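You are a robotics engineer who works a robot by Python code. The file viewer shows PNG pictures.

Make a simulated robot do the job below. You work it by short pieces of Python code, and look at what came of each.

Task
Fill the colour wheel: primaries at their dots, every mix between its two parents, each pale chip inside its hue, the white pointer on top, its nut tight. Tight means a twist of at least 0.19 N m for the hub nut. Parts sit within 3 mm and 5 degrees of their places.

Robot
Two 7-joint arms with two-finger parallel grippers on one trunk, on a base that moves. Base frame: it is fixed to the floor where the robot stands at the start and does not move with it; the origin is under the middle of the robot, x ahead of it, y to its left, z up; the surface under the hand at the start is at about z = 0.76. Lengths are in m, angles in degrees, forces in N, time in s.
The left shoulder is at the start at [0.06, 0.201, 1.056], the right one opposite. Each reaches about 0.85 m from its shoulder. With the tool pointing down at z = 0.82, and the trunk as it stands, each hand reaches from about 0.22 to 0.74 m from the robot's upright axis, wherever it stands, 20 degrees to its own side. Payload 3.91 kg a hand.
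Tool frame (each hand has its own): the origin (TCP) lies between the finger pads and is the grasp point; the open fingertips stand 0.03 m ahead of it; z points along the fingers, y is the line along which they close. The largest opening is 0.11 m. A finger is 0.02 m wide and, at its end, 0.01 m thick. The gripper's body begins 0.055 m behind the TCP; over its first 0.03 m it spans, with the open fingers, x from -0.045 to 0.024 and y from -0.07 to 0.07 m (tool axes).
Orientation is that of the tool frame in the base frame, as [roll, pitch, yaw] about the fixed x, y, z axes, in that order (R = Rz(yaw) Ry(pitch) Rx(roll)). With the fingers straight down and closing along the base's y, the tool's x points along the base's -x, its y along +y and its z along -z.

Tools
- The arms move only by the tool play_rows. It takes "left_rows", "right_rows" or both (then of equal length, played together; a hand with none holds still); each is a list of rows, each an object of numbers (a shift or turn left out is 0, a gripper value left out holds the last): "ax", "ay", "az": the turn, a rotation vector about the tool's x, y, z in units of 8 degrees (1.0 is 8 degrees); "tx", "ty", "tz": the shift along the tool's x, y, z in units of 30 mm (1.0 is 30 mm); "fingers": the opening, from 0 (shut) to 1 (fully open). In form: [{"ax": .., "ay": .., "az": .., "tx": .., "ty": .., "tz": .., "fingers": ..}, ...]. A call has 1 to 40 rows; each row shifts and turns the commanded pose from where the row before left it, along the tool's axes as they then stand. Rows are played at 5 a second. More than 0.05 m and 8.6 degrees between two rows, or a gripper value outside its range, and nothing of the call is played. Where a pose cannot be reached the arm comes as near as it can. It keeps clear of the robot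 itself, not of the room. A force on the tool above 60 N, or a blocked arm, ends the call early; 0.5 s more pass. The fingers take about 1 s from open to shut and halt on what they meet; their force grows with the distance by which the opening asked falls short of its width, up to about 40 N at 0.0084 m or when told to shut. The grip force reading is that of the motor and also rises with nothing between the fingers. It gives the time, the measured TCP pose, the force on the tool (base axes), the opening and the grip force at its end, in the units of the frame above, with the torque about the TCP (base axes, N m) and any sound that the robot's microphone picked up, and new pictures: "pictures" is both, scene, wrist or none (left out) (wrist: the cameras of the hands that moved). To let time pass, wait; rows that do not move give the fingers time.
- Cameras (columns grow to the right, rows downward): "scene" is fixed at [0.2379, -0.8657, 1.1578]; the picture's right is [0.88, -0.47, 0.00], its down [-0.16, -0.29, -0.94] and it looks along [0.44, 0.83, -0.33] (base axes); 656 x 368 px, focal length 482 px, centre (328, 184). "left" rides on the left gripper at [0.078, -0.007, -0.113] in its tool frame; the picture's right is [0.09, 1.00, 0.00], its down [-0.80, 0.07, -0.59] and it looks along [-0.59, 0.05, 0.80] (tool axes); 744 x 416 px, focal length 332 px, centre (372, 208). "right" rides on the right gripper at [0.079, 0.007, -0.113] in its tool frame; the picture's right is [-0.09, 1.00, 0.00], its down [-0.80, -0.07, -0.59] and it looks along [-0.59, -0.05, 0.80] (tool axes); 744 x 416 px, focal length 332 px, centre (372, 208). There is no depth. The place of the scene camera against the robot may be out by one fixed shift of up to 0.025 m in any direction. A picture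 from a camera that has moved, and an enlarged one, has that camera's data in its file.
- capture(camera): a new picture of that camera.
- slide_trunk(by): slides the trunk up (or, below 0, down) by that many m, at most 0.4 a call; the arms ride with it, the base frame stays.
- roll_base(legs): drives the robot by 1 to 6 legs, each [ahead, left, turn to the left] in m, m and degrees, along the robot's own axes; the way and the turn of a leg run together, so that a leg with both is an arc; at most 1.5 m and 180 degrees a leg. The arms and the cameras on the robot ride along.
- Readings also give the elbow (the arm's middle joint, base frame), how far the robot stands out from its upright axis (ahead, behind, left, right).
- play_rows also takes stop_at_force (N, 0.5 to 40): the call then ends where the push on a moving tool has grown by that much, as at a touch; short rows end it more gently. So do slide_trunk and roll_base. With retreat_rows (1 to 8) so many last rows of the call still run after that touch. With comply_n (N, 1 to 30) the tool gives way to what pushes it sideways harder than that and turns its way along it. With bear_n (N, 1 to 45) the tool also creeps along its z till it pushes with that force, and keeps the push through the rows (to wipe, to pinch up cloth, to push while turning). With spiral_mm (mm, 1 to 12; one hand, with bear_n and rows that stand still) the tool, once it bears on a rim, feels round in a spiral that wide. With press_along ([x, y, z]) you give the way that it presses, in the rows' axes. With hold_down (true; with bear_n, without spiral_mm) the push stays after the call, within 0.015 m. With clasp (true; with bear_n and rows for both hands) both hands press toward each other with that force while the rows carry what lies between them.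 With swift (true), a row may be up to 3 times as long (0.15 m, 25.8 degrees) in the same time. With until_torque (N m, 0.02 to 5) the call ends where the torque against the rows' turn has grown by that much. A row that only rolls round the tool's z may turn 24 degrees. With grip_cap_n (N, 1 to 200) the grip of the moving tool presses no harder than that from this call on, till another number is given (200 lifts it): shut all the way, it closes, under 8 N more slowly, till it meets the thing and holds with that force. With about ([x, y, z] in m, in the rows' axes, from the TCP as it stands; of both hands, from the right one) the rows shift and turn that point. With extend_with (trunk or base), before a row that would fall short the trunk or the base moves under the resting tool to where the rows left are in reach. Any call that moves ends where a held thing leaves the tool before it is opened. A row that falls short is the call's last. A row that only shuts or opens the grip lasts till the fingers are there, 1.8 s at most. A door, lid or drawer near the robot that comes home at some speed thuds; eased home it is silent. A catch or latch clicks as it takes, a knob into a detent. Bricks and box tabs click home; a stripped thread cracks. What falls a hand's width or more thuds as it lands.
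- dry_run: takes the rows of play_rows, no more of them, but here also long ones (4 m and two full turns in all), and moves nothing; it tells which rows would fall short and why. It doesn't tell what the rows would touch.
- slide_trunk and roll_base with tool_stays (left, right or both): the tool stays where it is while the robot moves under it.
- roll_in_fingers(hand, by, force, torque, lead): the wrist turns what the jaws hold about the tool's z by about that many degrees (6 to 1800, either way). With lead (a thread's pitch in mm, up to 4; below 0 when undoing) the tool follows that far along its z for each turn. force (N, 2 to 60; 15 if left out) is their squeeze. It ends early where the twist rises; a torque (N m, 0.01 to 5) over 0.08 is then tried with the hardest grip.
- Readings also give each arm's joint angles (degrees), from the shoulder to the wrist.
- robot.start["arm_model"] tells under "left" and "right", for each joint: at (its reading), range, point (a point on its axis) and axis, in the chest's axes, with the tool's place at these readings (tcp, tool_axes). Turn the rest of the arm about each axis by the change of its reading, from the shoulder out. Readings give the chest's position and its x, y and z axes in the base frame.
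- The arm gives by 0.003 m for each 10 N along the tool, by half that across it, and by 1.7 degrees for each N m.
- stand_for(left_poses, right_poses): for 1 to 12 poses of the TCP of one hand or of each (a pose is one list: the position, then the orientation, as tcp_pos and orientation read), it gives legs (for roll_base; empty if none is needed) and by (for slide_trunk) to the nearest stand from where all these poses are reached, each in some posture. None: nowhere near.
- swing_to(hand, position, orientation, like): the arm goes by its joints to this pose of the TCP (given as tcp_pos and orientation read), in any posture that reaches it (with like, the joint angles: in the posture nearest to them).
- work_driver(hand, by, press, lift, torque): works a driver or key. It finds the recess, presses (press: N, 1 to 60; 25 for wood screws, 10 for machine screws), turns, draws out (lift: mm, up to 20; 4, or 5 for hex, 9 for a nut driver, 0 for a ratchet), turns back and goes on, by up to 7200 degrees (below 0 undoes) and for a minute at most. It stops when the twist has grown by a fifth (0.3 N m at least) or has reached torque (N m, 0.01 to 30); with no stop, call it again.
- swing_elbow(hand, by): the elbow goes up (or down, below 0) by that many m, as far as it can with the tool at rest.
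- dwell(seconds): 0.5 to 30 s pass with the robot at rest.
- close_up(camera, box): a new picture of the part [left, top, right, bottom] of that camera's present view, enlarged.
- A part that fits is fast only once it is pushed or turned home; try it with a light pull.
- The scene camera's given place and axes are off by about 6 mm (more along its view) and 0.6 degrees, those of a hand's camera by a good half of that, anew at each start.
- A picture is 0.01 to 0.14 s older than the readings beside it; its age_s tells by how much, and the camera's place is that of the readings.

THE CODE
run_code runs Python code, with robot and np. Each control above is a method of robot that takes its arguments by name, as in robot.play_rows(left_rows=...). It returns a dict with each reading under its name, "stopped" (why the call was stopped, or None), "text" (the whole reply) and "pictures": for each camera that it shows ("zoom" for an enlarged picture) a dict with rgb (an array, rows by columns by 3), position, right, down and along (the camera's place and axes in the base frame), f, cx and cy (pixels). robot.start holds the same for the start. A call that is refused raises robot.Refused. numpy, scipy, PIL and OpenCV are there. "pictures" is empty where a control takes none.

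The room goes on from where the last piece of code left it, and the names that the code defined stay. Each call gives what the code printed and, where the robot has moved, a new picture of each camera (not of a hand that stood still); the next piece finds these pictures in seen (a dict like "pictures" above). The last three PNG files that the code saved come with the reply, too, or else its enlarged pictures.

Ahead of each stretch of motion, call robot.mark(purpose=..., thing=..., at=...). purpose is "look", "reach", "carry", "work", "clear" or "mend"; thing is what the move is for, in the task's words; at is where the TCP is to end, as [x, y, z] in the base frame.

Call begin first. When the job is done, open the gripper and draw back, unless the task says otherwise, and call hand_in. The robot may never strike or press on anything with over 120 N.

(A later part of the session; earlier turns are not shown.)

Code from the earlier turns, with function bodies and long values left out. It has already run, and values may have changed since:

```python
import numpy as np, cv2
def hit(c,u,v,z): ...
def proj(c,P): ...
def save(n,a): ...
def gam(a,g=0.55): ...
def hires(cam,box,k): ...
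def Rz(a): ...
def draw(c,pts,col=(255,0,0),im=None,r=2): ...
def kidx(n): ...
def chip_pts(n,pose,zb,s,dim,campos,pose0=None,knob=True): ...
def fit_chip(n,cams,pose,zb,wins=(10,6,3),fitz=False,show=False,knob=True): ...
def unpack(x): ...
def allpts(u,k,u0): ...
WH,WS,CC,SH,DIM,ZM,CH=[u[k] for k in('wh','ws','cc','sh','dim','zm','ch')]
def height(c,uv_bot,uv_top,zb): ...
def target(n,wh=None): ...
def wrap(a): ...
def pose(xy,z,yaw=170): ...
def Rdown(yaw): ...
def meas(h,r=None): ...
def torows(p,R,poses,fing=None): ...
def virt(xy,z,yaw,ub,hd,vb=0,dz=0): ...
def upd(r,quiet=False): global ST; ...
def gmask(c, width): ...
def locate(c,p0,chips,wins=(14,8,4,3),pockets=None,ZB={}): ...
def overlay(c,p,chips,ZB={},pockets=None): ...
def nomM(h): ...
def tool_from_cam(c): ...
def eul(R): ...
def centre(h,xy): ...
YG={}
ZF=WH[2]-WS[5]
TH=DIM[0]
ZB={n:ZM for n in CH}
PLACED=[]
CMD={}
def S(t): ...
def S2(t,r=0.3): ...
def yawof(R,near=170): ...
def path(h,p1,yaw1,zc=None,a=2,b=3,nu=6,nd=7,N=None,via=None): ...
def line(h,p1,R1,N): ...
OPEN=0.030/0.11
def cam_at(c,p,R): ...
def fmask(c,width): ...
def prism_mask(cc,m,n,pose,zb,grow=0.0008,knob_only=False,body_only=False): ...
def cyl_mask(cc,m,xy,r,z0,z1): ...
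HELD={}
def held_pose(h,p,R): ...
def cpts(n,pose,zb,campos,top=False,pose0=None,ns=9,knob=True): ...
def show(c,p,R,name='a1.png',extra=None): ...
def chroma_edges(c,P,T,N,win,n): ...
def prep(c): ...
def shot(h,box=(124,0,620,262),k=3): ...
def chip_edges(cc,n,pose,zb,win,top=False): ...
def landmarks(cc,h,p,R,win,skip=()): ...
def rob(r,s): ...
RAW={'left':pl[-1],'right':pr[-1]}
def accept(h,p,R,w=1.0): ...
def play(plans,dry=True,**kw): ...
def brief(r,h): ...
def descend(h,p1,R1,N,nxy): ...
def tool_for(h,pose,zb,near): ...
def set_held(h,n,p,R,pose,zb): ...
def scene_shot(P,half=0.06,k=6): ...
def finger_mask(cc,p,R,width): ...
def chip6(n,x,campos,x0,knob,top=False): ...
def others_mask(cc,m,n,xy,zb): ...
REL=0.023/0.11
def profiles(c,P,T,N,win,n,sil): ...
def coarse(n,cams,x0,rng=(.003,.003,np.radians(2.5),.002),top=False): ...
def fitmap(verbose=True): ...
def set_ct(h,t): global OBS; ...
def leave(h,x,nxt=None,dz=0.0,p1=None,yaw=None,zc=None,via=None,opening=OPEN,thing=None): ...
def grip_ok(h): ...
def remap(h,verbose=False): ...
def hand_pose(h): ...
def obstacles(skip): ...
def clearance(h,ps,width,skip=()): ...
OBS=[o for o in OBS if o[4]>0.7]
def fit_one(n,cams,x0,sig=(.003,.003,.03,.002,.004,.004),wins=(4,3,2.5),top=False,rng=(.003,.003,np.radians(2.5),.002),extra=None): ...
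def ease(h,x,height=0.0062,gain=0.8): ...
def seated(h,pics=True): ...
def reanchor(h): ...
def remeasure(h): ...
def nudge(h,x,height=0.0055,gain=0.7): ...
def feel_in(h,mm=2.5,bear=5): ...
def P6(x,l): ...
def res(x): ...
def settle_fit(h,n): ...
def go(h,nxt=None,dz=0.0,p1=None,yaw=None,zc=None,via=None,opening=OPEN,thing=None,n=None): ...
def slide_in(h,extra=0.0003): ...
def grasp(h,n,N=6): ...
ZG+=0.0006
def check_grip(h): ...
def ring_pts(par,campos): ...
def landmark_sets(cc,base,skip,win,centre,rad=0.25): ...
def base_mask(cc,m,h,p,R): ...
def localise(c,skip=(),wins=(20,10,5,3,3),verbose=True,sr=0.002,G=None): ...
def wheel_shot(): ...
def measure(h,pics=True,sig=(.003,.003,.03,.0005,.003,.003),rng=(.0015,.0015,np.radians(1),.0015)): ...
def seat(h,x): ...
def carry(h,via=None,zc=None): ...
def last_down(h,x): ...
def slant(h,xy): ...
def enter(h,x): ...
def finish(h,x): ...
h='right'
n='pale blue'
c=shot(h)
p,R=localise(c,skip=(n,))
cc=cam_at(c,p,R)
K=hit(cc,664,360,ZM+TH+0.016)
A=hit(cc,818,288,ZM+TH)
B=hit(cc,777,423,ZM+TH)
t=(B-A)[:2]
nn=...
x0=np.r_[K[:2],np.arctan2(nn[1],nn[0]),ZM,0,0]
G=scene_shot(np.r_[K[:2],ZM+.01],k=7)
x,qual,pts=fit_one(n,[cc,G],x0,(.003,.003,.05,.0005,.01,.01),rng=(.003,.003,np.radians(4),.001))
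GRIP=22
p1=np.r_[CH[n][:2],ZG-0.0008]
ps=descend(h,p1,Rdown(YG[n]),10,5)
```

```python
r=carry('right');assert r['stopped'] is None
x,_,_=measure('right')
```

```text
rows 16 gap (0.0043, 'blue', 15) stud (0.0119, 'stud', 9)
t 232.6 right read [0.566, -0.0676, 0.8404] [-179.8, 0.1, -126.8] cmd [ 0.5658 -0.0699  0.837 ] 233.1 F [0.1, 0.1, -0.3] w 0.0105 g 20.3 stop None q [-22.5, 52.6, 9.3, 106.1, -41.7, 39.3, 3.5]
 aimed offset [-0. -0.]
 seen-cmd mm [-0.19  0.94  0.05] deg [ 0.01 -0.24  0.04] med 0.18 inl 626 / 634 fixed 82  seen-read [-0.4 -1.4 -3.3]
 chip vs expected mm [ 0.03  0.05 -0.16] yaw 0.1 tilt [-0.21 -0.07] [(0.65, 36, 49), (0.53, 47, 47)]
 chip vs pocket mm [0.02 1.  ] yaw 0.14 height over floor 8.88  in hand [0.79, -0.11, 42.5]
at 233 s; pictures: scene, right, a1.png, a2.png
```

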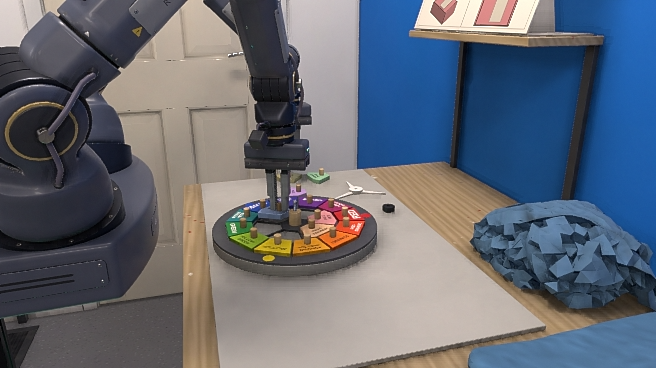

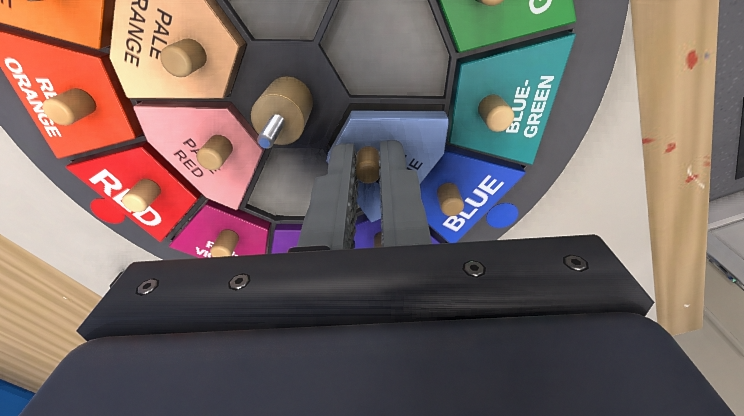

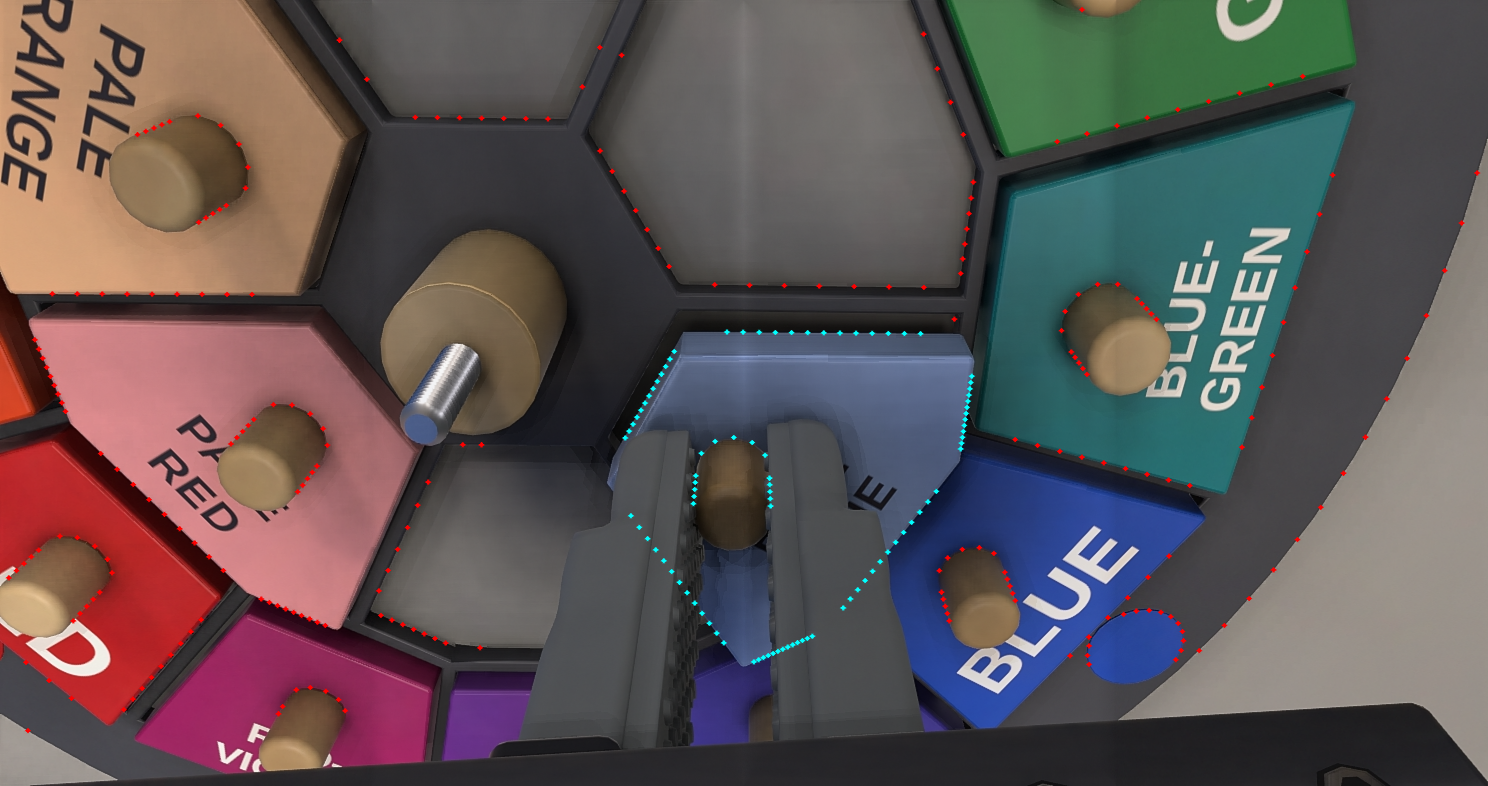

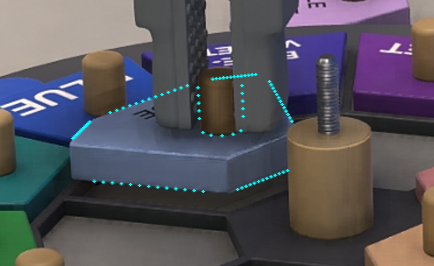

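```python
x=finish('right',x)
r=leave('right',x,p1=np.array([0.68,-0.42,0.93]),yaw=205,zc=0.93,opening=1.0)
remap('left');r=grasp('left','pale yellow',6);grip_ok('left')
```

```text
nudge [-0.01 -0.8  -3.18]
t 233.3 right read [0.5664, -0.0701, 0.836] [-179.8, 0.1, -126.8] cmd [ 0.5655 -0.0698  0.8339] 233.0 F [-0.3, -0.1, 0.1] w 0.0105 g 19.9 stop None q [-22.4, 53.0, 9.1, 106.0, -41.9, 39.0, 3.5]
 seen-cmd mm [0.35 0.22 0.18] deg [ 0.03 -0.01  0.15] med 0.16 inl 232 / 235 fixed 75  seen-read [-0.5  0.6 -1.9]
 chip vs pocket mm [0.36 0.45] yaw 0.15 height over floor 5.88
t 235.3 right read [0.5662, -0.0687, 0.832] [-179.8, -0.1, -127.2] cmd [ 0.5657 -0.0681  0.8301] 232.7 F [0.3, -2.0, 0.0] w 0.0105 g 20.3 stop stopped in row 6 (right hand): the force on the tool changed by as much as was asked; the commanded pose now lies on the row's line, as far along as the tool got q [-22.6, 53.5, 8.6, 106.0, -42.1, 38.6, 4.0]
   >> stopped in row 6 (right hand): the force on the tool changed by as much as was asked; the commanded pose now lies on the row's line, as far along as the tool got
 seen-cmd mm [-0.51 -2.28  0.09] deg [-0.03 -0.03  0.07] med 0.18 inl 224 / 226 fixed 74  seen-read [-1.  -1.7 -1.8]
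 seated: by hand pose [-0.42 -0.57] 1.97 | by fit [0.03 0.36] yaw 0.01 height 1.02 tilt [ 0.01 -0.2 ] [(0.46, 17, 20), (0.75, 12, 17)]
 CAUGHT
 seen-cmd mm [-0.51 -2.28  0.09] deg [-0.02 -0.03  0.07] med 0.17 inl 223 / 226 fixed 74  seen-read [-1.  -1.7 -1.8]
 chip vs pocket mm [-0.42 -0.57] yaw -0.18 height over floor 1.97
t 236.3 right read [0.5665, -0.0687, 0.8318] [-179.9, -0.2, -127.2] cmd [ 0.5658 -0.0696  0.8287] 232.8 F [-2.5, -4.0, 5.8] w 0.0105 g 19.9 stop None q [-22.5, 53.7, 8.7, 105.7, -41.9, 38.9, 3.7]
 seen-cmd mm [-0.28 -0.83  1.32] deg [0.01 0.13 0.01] med 0.17 inl 223 / 225 fixed 74  seen-read [-1.  -1.7 -1.8]
 chip vs pocket mm [-0.21 -0.58] yaw -0.17 height over floor 1.79
t 237.1 right read [0.5666, -0.0687, 0.8318] [-179.9, -0.1, -127.2] cmd [ 0.5655 -0.0704  0.8286] 232.8 F [-3.2, -4.8, 8.4] w 0.0105 g 19.9 stop None q [-22.5, 53.7, 8.8, 105.6, -41.9, 38.9, 3.7]
 seen-cmd mm [ 0.06 -0.02  1.33] deg [-0.    0.04 -0.02] med 0.17 inl 220 / 226 fixed 74  seen-read [-1.  -1.8 -1.9]
 seated: by hand pose [-0.18 -0.6 ] 1.73 | by fit [0.23 0.3 ] yaw 0.13 height 0.91 tilt [ 0.01 -0.18] [(0.48, 16, 20), (0.61, 12, 16)]
Traceback (most recent call last):
  File "code71", line 2, in <module>
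    x=finish('right',x)
  File "code67", line 15, in finish
    return last_down(h,x)
  File "code66", line 4, in last_down
    r=play({h:([(p-[0,0,d*f],R) for f in(.4,.75,1)],None)},stop_at_force=8);x,hh=seated(h);assert hh<0.0015
                                                                                                  ^^^^^^^^^
AssertionError
at 237 s; pictures: scene, right, s_pale_blue.png
```

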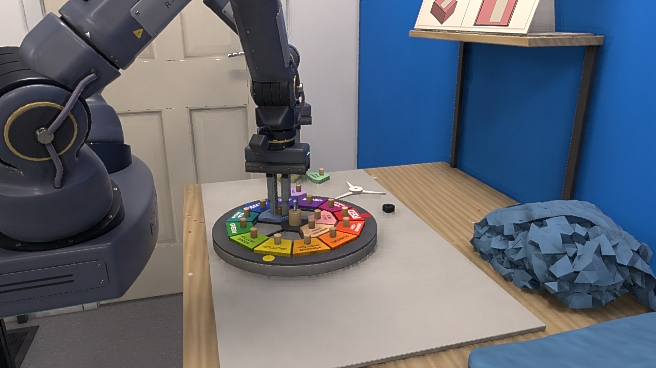

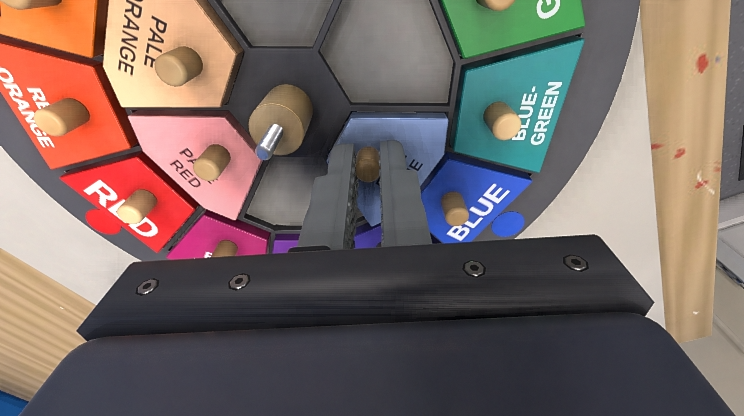

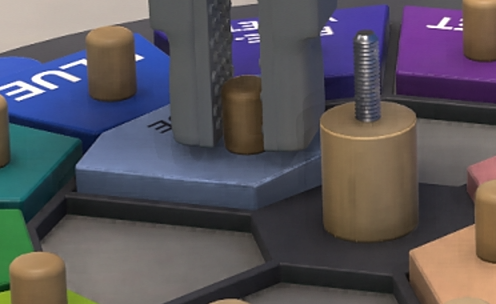

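```python
V1=hires('right',[305,90,465,235],6);save('a1.png',gam(V1['rgb'],.7))
G2=scene_shot(np.r_[target('pale blue')[:2],.795],half=0.05,k=16);save('a2.png',gam(G2['rgb'],.7))
```

```text
at 237 s; pictures: a1.png, a2.png
```

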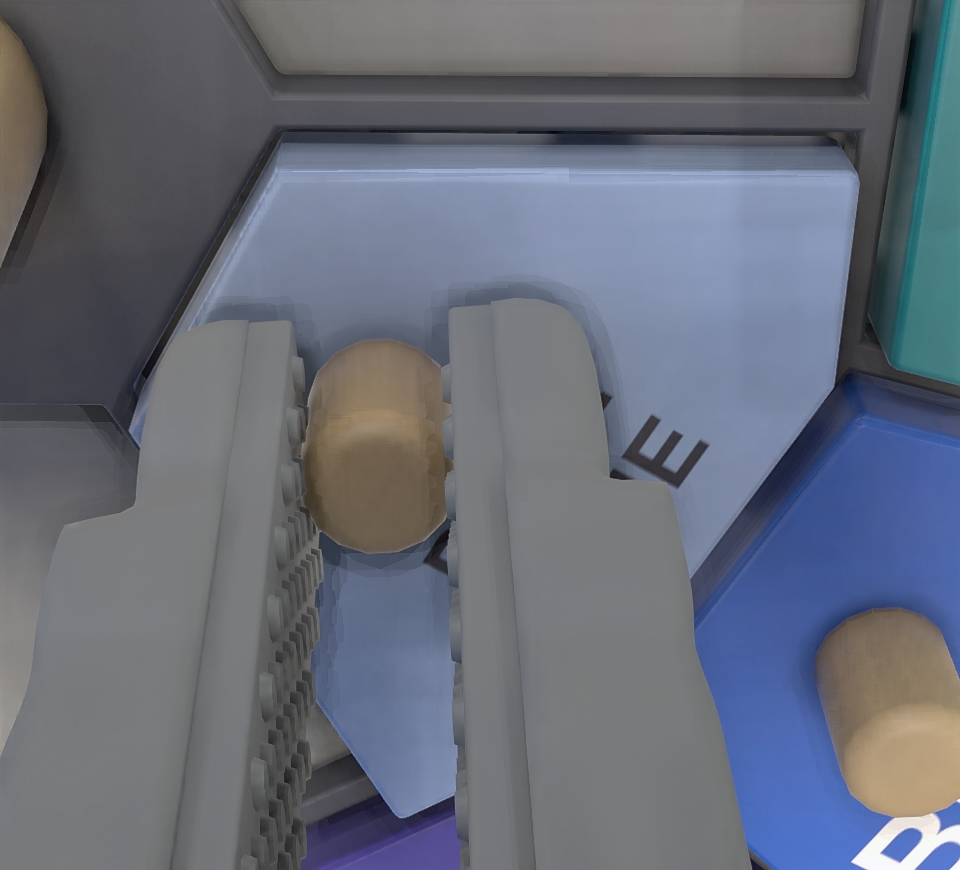

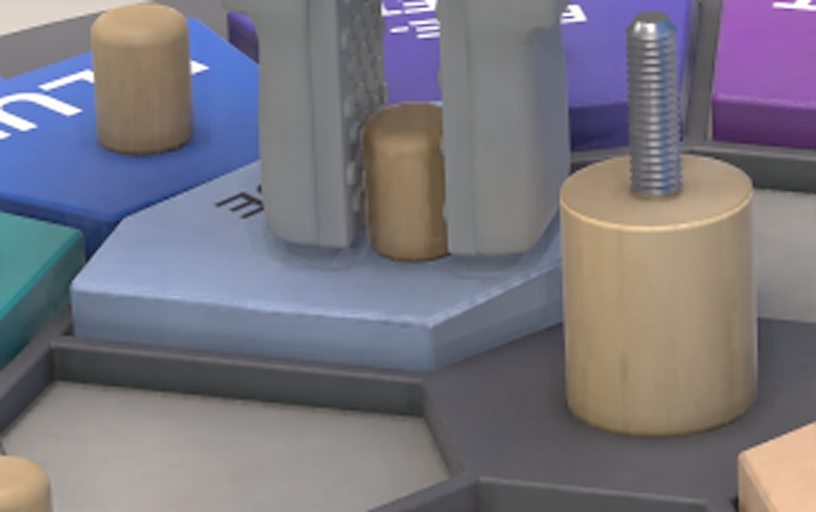

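```python
h='right';p,R=CMD[h];ex=R[:,0]
ps=[(p+ex*a+[0,0,b],R) for a,b in((.0006,.0012),(.0012,.002),(.0018,.0022),(.0023,.0022))]
robot.mark(purpose='mend',thing='pale blue chip',at=[float(v) for v in ps[-1][0]])
r=play({h:(ps,None)})
V1=hires('right',[305,90,465,235],6);save('a1.png',gam(V1['rgb'],.7))
G2=scene_shot(np.r_[target('pale blue')[:2],.795],half=0.05,k=16);save('a2.png',gam(G2['rgb'],.7))
x=remeasure(h)
```

```text
t 238.0 right read [0.5663, -0.0687, 0.8319] [-179.8, -0.1, -127.0] cmd [ 0.5641 -0.0723  0.8308] 232.8 F [0.9, -0.1, 2.1] w 0.0105 g 20.5 stop None q [-22.6, 53.5, 8.6, 106.1, -42.1, 38.5, 4.0]
 seen-cmd mm [ 1.19  1.86 -0.75] deg [ 0.01 -0.14 -0.02] med 0.19 inl 224 / 227 fixed 75  seen-read [-1.  -1.7 -1.8]
 chip vs pocket mm [-0.3  -0.55] yaw -0.19 height over floor 1.86
at 238 s; pictures: scene, a1.png, a2.png
```

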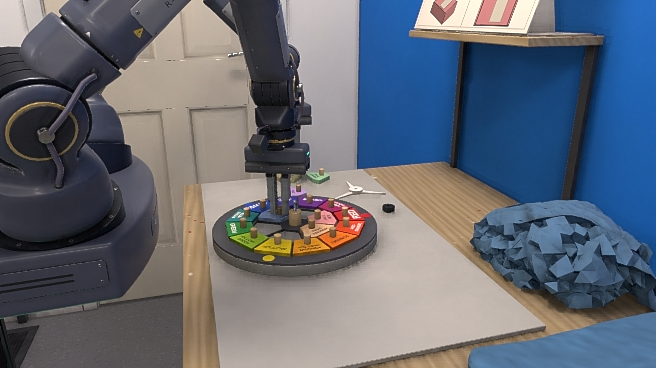

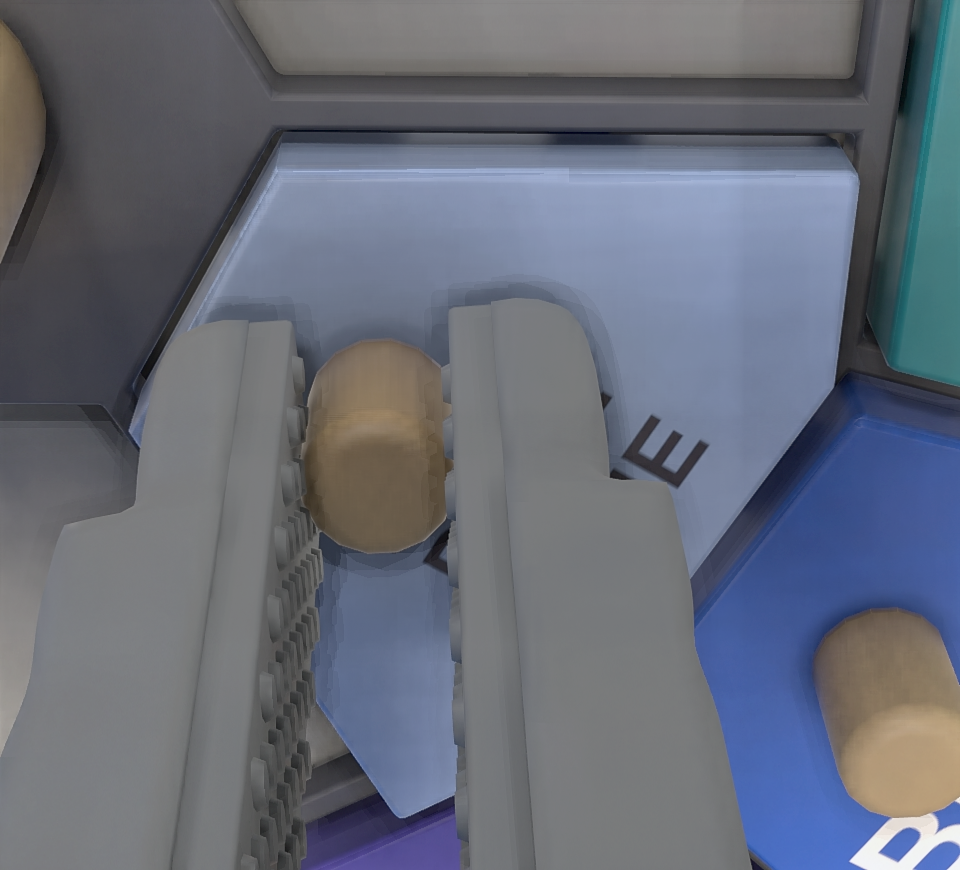

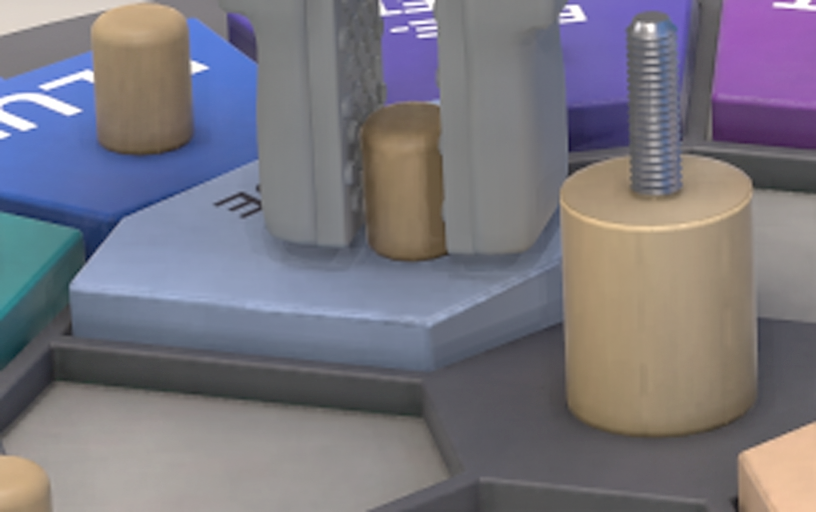

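```python
p,R=CMD[h];ex=R[:,0]
ps=[(p+ex*a+[0,0,b],R) for a,b in((.0003,.0006),(.0008,.0008),(.0012,.0008),(.0015,.0007))]
r=play({h:(ps,None)})
V1=hires('right',[305,90,465,235],6);save('a1.png',gam(V1['rgb'],.7))
G2=scene_shot(np.r_[target('pale blue')[:2],.795],half=0.05,k=16);save('a2.png',gam(G2['rgb'],.7))
x=remeasure(h)
```

```text
t 238.9 right read [0.5649, -0.0719, 0.8322] [-179.9, 0.3, -127.2] cmd [ 0.5644 -0.0716  0.8308] 232.8 F [0.5, 2.1, 0.7] w 0.0105 g 19.8 stop None q [-22.3, 53.2, 8.6, 106.4, -42.1, 38.1, 3.8]
 seen-cmd mm [ 0.29 -0.1  -0.29] deg [ 0.17 -0.04 -0.05] med 0.19 inl 221 / 228 fixed 74  seen-read [-0.2  0.2 -1.7]
 chip vs pocket mm [-0.89 -1.72] yaw -0.24 height over floor 2.27
at 239 s; pictures: scene, a1.png, a2.png
```

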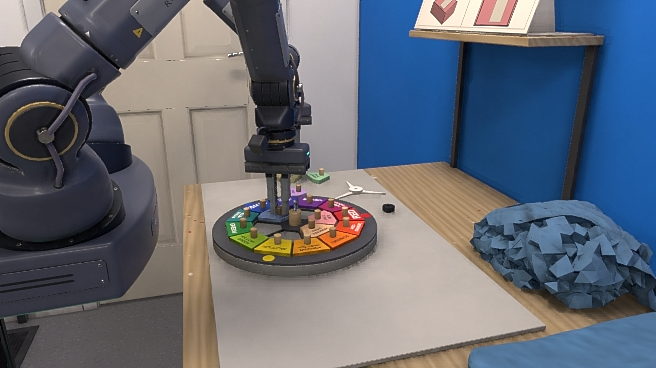

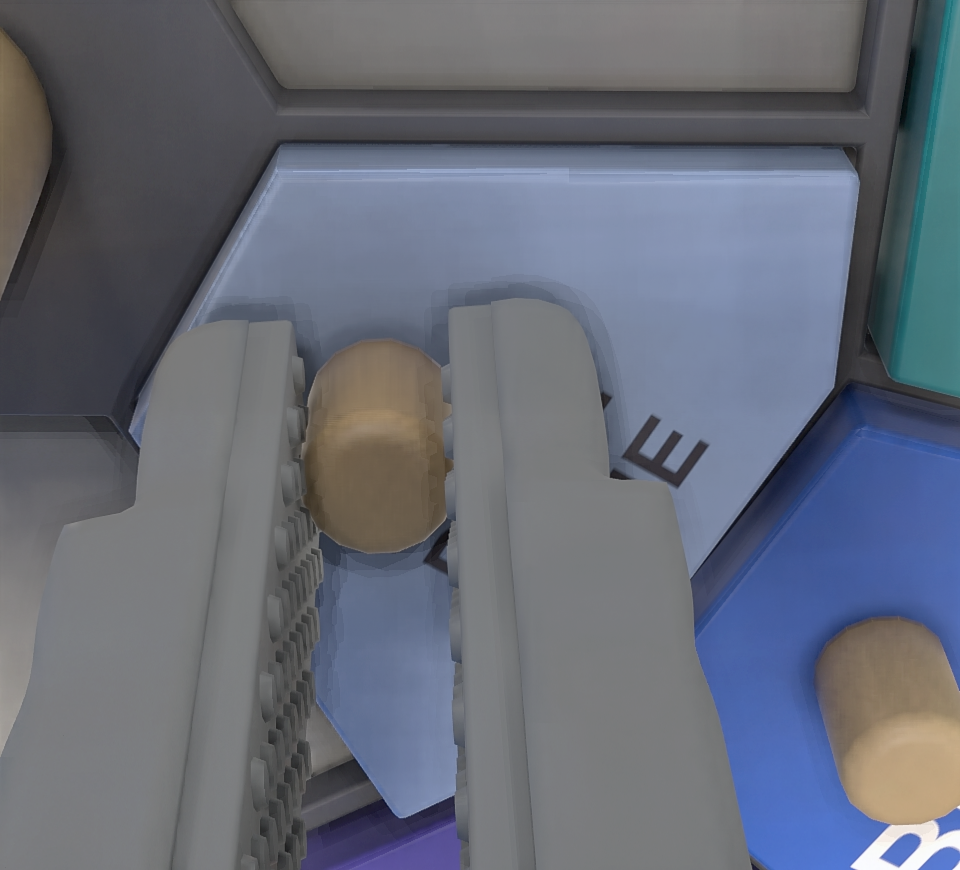

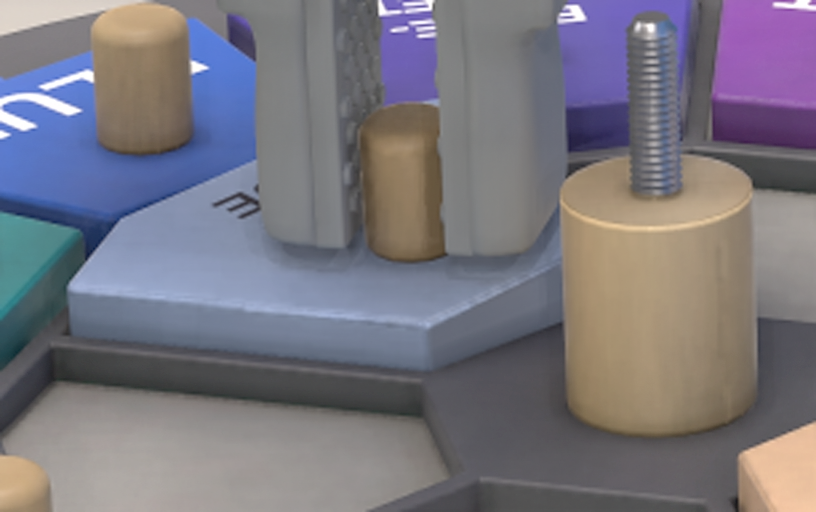

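```python
robot.mark(purpose='clear',thing='pale blue chip',at=[float(v) for v in CMD[h][0]])
r=upd(robot.play_rows(right_rows=[dict(fingers=REL)]),True);brief(r,h)
V1=hires('right',[305,90,465,235],6);save('a1.png',gam(V1['rgb'],.7))
G2=scene_shot(np.r_[target('pale blue')[:2],.795],half=0.05,k=16);save('a2.png',gam(G2['rgb'],.7))
x,p,R=settle_fit(h,'pale blue')
```

```text
t 239.7 right read [0.5631, -0.0722, 0.8323] [-179.9, 0.3, -127.3] cmd [ 0.5647 -0.0717  0.8305] 232.7 F [-0.6, 0.2, -0.5] w 0.0227 g 0.0 stop None q [-22.3, 53.2, 8.5, 106.6, -42.2, 38.1, 3.9]
 seen-cmd mm [-0.97 -1.27 -0.68] deg [ 0.05  0.06 -0.04] med 0.17 inl 228 / 232 fixed 89  seen-read [ 0.6 -0.8 -2.5]
pale blue [-0.  -0.4] yaw -0.48 height -0.15 tilt [-0.32 -0.04] [(0.21, 46, 49), (0.25, 30, 32)]
at 240 s; pictures: scene, right, a1.png, a2.png
```

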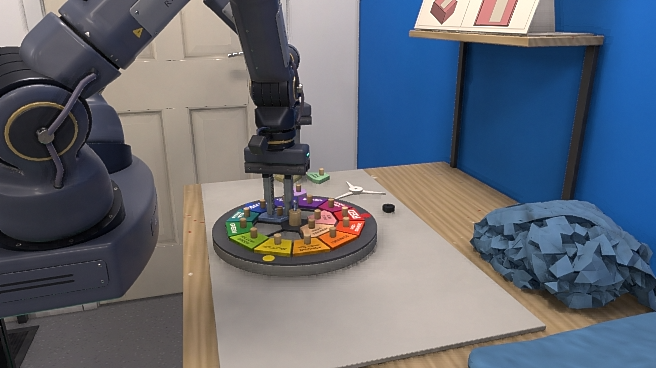

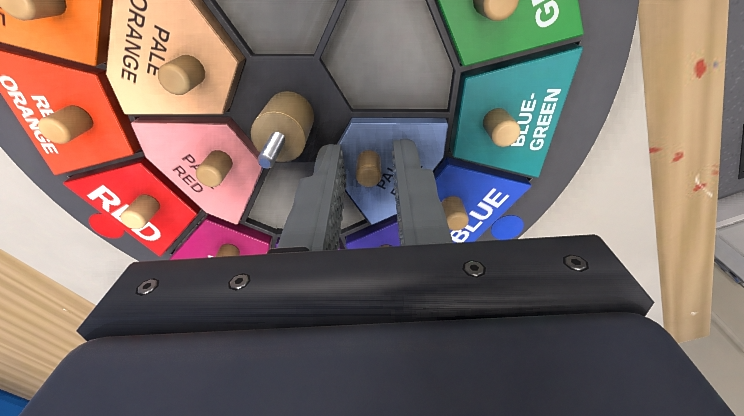

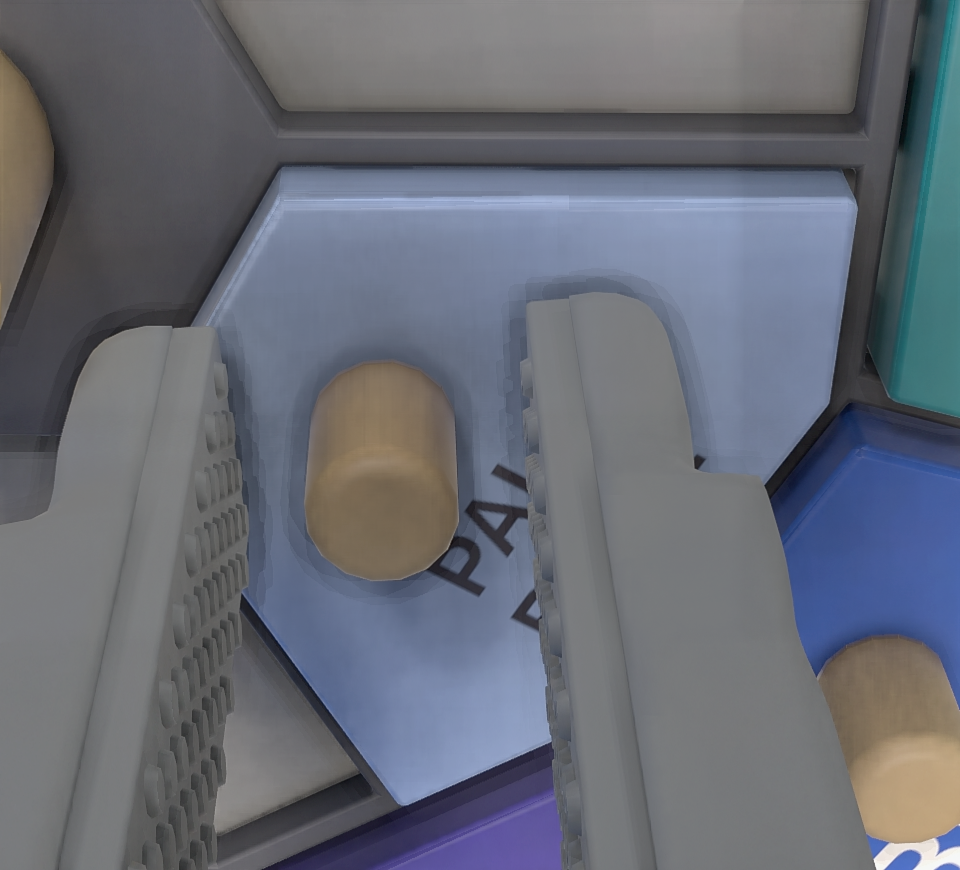

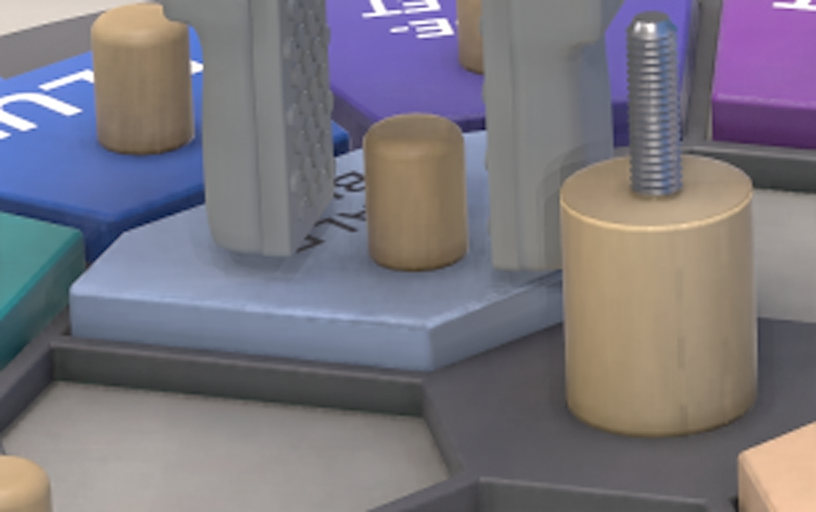

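```python
CH['pale blue']=x[:3].copy();ZB['pale blue']=ZF;PLACED.append('pale blue');CMD[h]=(p,R);RAW[h]=(RAW[h][0],Rdown(yawof(R)));reanchor(h);RAW[h]=(RAW[h][0],R)
def go_clear(h,p1,yaw,zc,thing,open_from=6):
    ps=path(h,p1,yaw,zc,nu=7,b=0);fg=[None]*len(ps)
    for i in range(open_from,len(ps)): fg[i]=min(1.0,REL+(1-REL)*(i-open_from+1)/5)
    g=clearance(h,ps,0.023);print('rows',len(ps),'gap',g);assert g[0]>0.001
    robot.mark(purpose='clear',thing=thing,at=[float(v) for v in p1]);return play({h:(ps,fg)})
r=go_clear('right',np.array([0.68,-0.42,0.94]),205,0.94,'pale blue chip')
GRIP=30;ZG-=0.0004
remap('left');r=grasp('left','pale yellow',6);grip_ok('left')
r=carry('left');assert r['stopped'] is None
x,_,_=measure('left')
```

```text
rows 16 gap (0.0048, 'pale blue', 0)
t 243.4 right read [0.6768, -0.416, 0.9429] [-179.8, 0.1, -154.8] cmd [ 0.68 -0.42  0.94] 205.0 F [-0.3, -0.9, -0.1] w 0.11 g 0.0 stop None q [12.3, 40.6, 5.4, 74.3, -26.2, 64.3, -31.2]
 remap [ 1.38 -0.69  0.07]
t 246.0 left read [0.6918, 0.1858, 0.8129] [-179.9, 0.2, 79.9] cmd [0.6963 0.1873 0.8093] 80.0 F [0.7, 0.1, 0.3] w 0.0106 g 28.0 stop None q [15.6, 45.1, 5.7, 98.0, -38.5, 39.5, -72.1]
 grip: in hand [1.83, 0.03, 42.92] yaw -1.0 [(0.19, 65, 66)]
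rows 33 gap (0.0046, 'wheel', 32) stud (0.0143, 'stud', 24)
t 253.4 left read [0.5471, -0.1423, 0.8404] [179.6, 0.0, -122.1] cmd [ 0.5503 -0.1426  0.8376] 237.7 F [-1.3, 0.7, 0.9] w 0.0106 g 27.6 stop None q [-53.7, 60.1, -21.8, 98.4, 6.2, 37.1, 101.5]
 aimed offset [-0. -0.]
 seen-cmd mm [-3.77 -1.79  0.73] deg [0.26 0.25 0.18] med 0.16 inl 636 / 664 fixed 33  seen-read [-0.6 -2.1 -2. ]
 chip vs expected mm [ 0.09  0.1  -0.48] yaw -0.18 tilt [0.11 0.04] [(0.47, 52, 64), (0.58, 22, 23)]
 chip vs pocket mm [-3.86 -1.5 ] yaw -0.0 height over floor 9.25  in hand [1.7, -0.0, 43.41]
at 253 s; pictures: scene, right, left, a3.png, a1.png, a2.png
```

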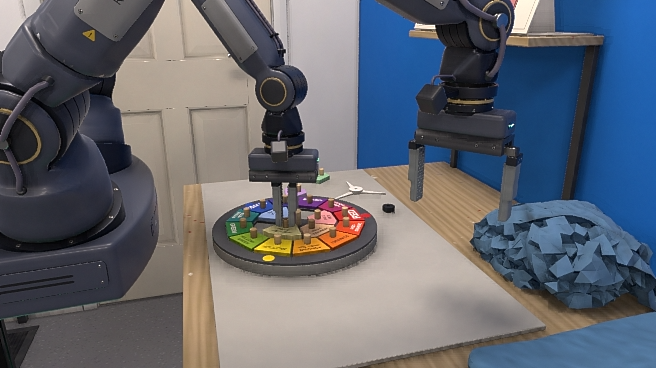

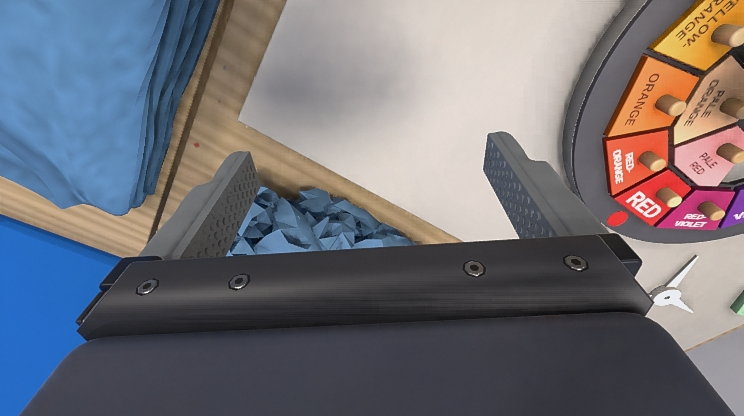

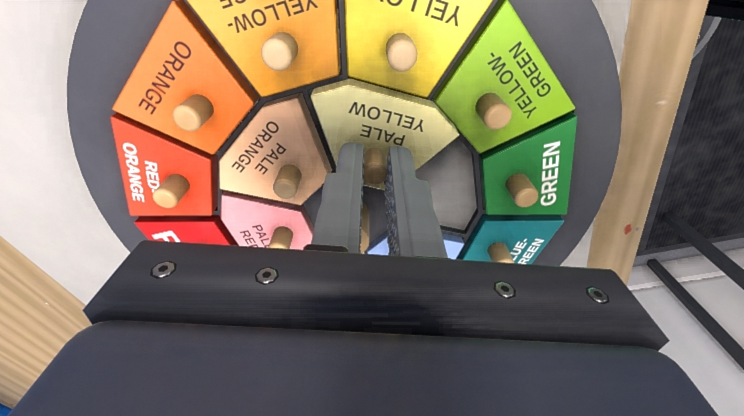

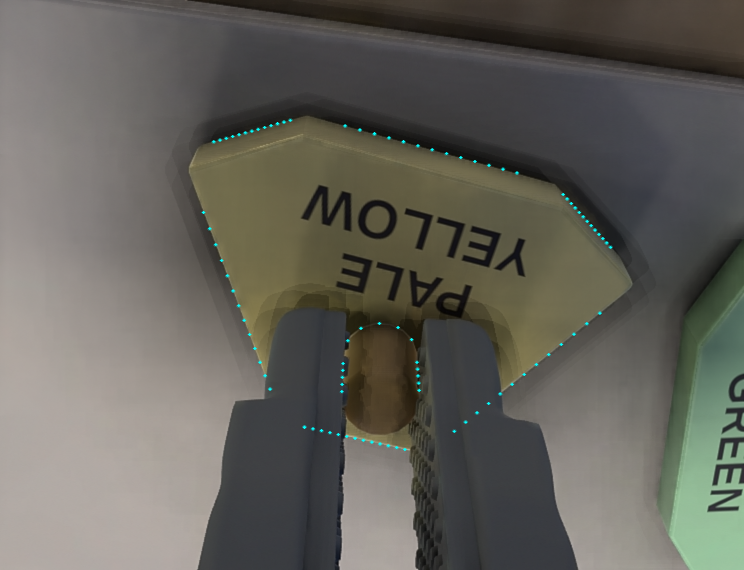

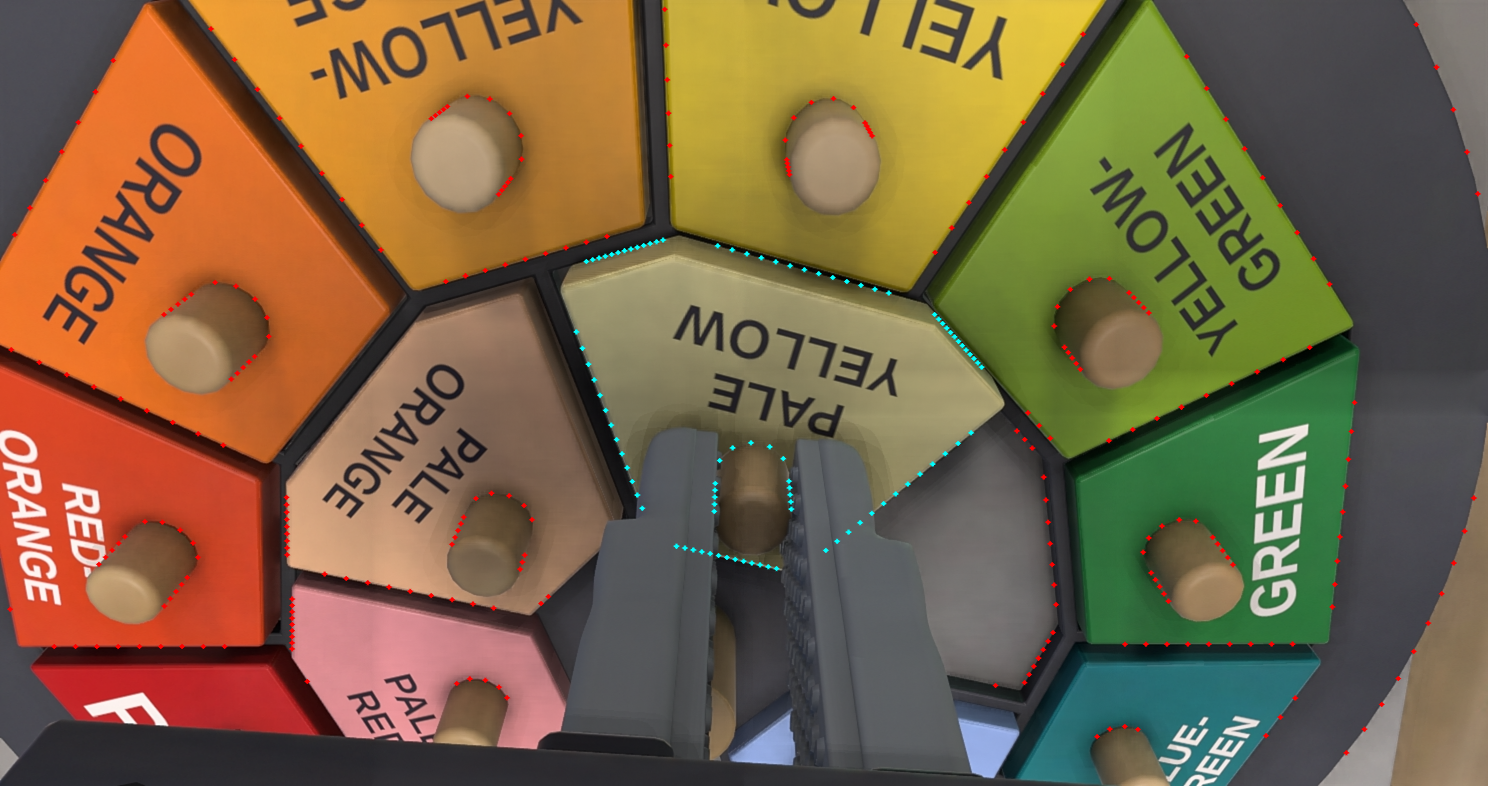

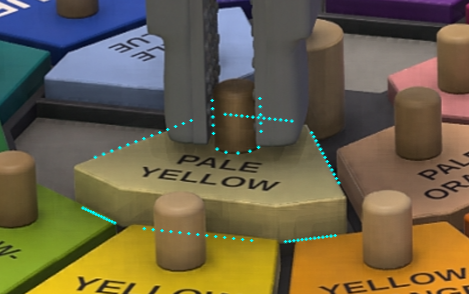

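```python
def finish(h,x):
    T=target(HELD[h][0])
    if np.linalg.norm(x[:2]-T[:2])>0.0006 or x[3]-ZF>0.008:
        nudge(h,x,height=0.0057,gain=0.85);x=remeasure(h)
    r=enter(h,x);x,hh=seated(h)
    assert not 0.0013<hh<0.0037,'maybe tipped'
    if hh>0.0015:
        print(' CAUGHT');x=slide_in(h);assert x[3]-ZF<0.0040,'still high'
        return last_down(h,x)
    if r['stopped']:
        R=Rdown(yawof(CMD[h][1]));CMD[h]=(np.r_[x[:2],x[3]]-R@HELD[h][1],R);RAW[h]=(RAW[h][0],R);reanchor(h)
    remap(h);return x
HOV=0.013
x=finish('left',x)
r=leave('left',x,'pale green');grip_ok('left')
r=carry('left');assert r['stopped'] is None
x,_,_=measure('left')
```

```text
nudge [ 3.28  1.28 -3.55]
t 254.4 left read [0.5525, -0.1411, 0.8372] [179.6, 0.0, -122.1] cmd [ 0.5498 -0.1432  0.8348] 237.9 F [0.5, -1.0, 0.4] w 0.0106 g 27.5 stop None q [-52.9, 60.6, -21.8, 98.1, 6.1, 36.7, 100.9]
 seen-cmd mm [ 1.1   1.27 -0.25] deg [ 0.03  0.03 -0.01] med 0.2 inl 271 / 291 fixed 40  seen-read [-1.6 -0.8 -2.6]
 chip vs pocket mm [0.5  1.07] yaw -0.01 height over floor 5.45
t 256.1 left read [0.5507, -0.1412, 0.8368] [179.5, -0.1, -122.2] cmd [ 0.5491 -0.142   0.8342] 237.8 F [-0.7, -1.2, -2.4] w 0.0105 g 27.9 stop stopped in row 6 (left hand): the force on the tool changed by as much as was asked; the commanded pose now lies on the row's line, as far along as the tool got q [-52.7, 60.7, -21.6, 98.1, 6.2, 36.6, 100.8]
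   >> stopped in row 6 (left hand): the force on the tool changed by as much as was asked; the commanded pose now lies on the row's line, as far along as the tool got
 seen-cmd mm [ 1.5  -0.69 -0.62] deg [-0.07 -0.05  0.1 ] med 0.18 inl 253 / 274 fixed 25  seen-read [-0.1 -1.5 -3.3]
 seated: by hand pose [0.12 0.2 ] 4.43 | by fit [0.52 0.53] yaw -0.08 height 4.05 tilt [0.04 0.13] [(0.16, 25, 25), (0.15, 23, 23)]
 CAUGHT
 seen-cmd mm [ 1.5  -0.7  -0.65] deg [-0.06 -0.04  0.11] med 0.17 inl 252 / 274 fixed 25  seen-read [-0.1 -1.5 -3.3]
 chip vs pocket mm [0.12 0.2 ] yaw -0.01 height over floor 4.4
t 257.4 left read [0.5517, -0.143, 0.8346] [179.5, 0.0, -122.2] cmd [ 0.5503 -0.1431  0.832 ] 237.9 F [-0.1, 0.2, 0.9] w 0.0105 g 27.6 stop None q [-52.8, 61.0, -21.7, 98.0, 6.2, 36.5, 100.9]
 seen-cmd mm [ 0.27  0.35 -0.13] deg [ 0.09 -0.04  0.03] med 0.19 inl 251 / 272 fixed 23  seen-read [-1.1  0.2 -2.7]
 chip vs pocket mm [0.14 0.16] yaw 0.02 height over floor 2.77
t 258.4 left read [0.5504, -0.1423, 0.8333] [179.5, 0.0, -122.2] cmd [ 0.5506 -0.1428  0.8295] 237.9 F [0.3, -0.3, 0.5] w 0.0105 g 28.3 stop None q [-52.7, 61.2, -21.6, 98.0, 6.2, 36.3, 100.9]
 seen-cmd mm [ 0.14 -0.14  0.83] deg [ 0.02 -0.05  0.01] med 0.19 inl 246 / 277 fixed 25  seen-read [ 0.3 -0.6 -3. ]
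 seated: by hand pose [0.32 0.04] 1.23 | by fit [0.49 0.02] yaw -0.0 height 1.47 tilt [ 0.03 -0.03] [(0.04, 24, 25), (0.06, 22, 22)]
 opened 0.0225 [-0.7, -0.8, -0.4] None
rows 19 gap (0.0032, 'pale green', 18)
t 264.8 left read [0.7749, 0.1643, 0.81] [-179.6, -0.2, -175.3] cmd [0.7764 0.1643 0.8093] 185.0 F [0.0, 0.0, 0.2] w 0.0107 g 27.6 stop None q [1.5, 55.9, -12.5, 76.5, -12.7, 46.0, 14.0]
 grip: in hand [2.6, 0.03, 40.58] yaw -0.04 [(0.32, 52, 67)]
rows 18 gap (0.0048, 'green', 17) stud (0.0161, 'hub', 17)
t 268.9 left read [0.539, -0.1015, 0.8422] [-179.5, 0.1, 174.3] cmd [ 0.5387 -0.1031  0.8393] 174.4 F [0.5, 0.1, 0.1] w 0.0107 g 27.4 stop None q [-42.5, 53.3, -10.6, 107.2, -14.1, 32.1, 51.2]
 aimed offset [-0. -0.]
 seen-cmd mm [ 0.02  1.01 -0.4 ] deg [-0.4   0.07  0.04] med 0.2 inl 767 / 806 fixed 62  seen-read [-0.3 -0.6 -3.3]
 chip vs expected mm [ 0.2  -0.04 -0.42] yaw 0.17 tilt [-0.11 -0.14] [(0.59, 46, 66), (0.33, 53, 53)]
 chip vs pocket mm [0.17 0.69] yaw 0.21 height over floor 12.18  in hand [2.4, 0.01, 41.01]
at 269 s; pictures: scene, left, a3.png, a1.png, a2.png
```

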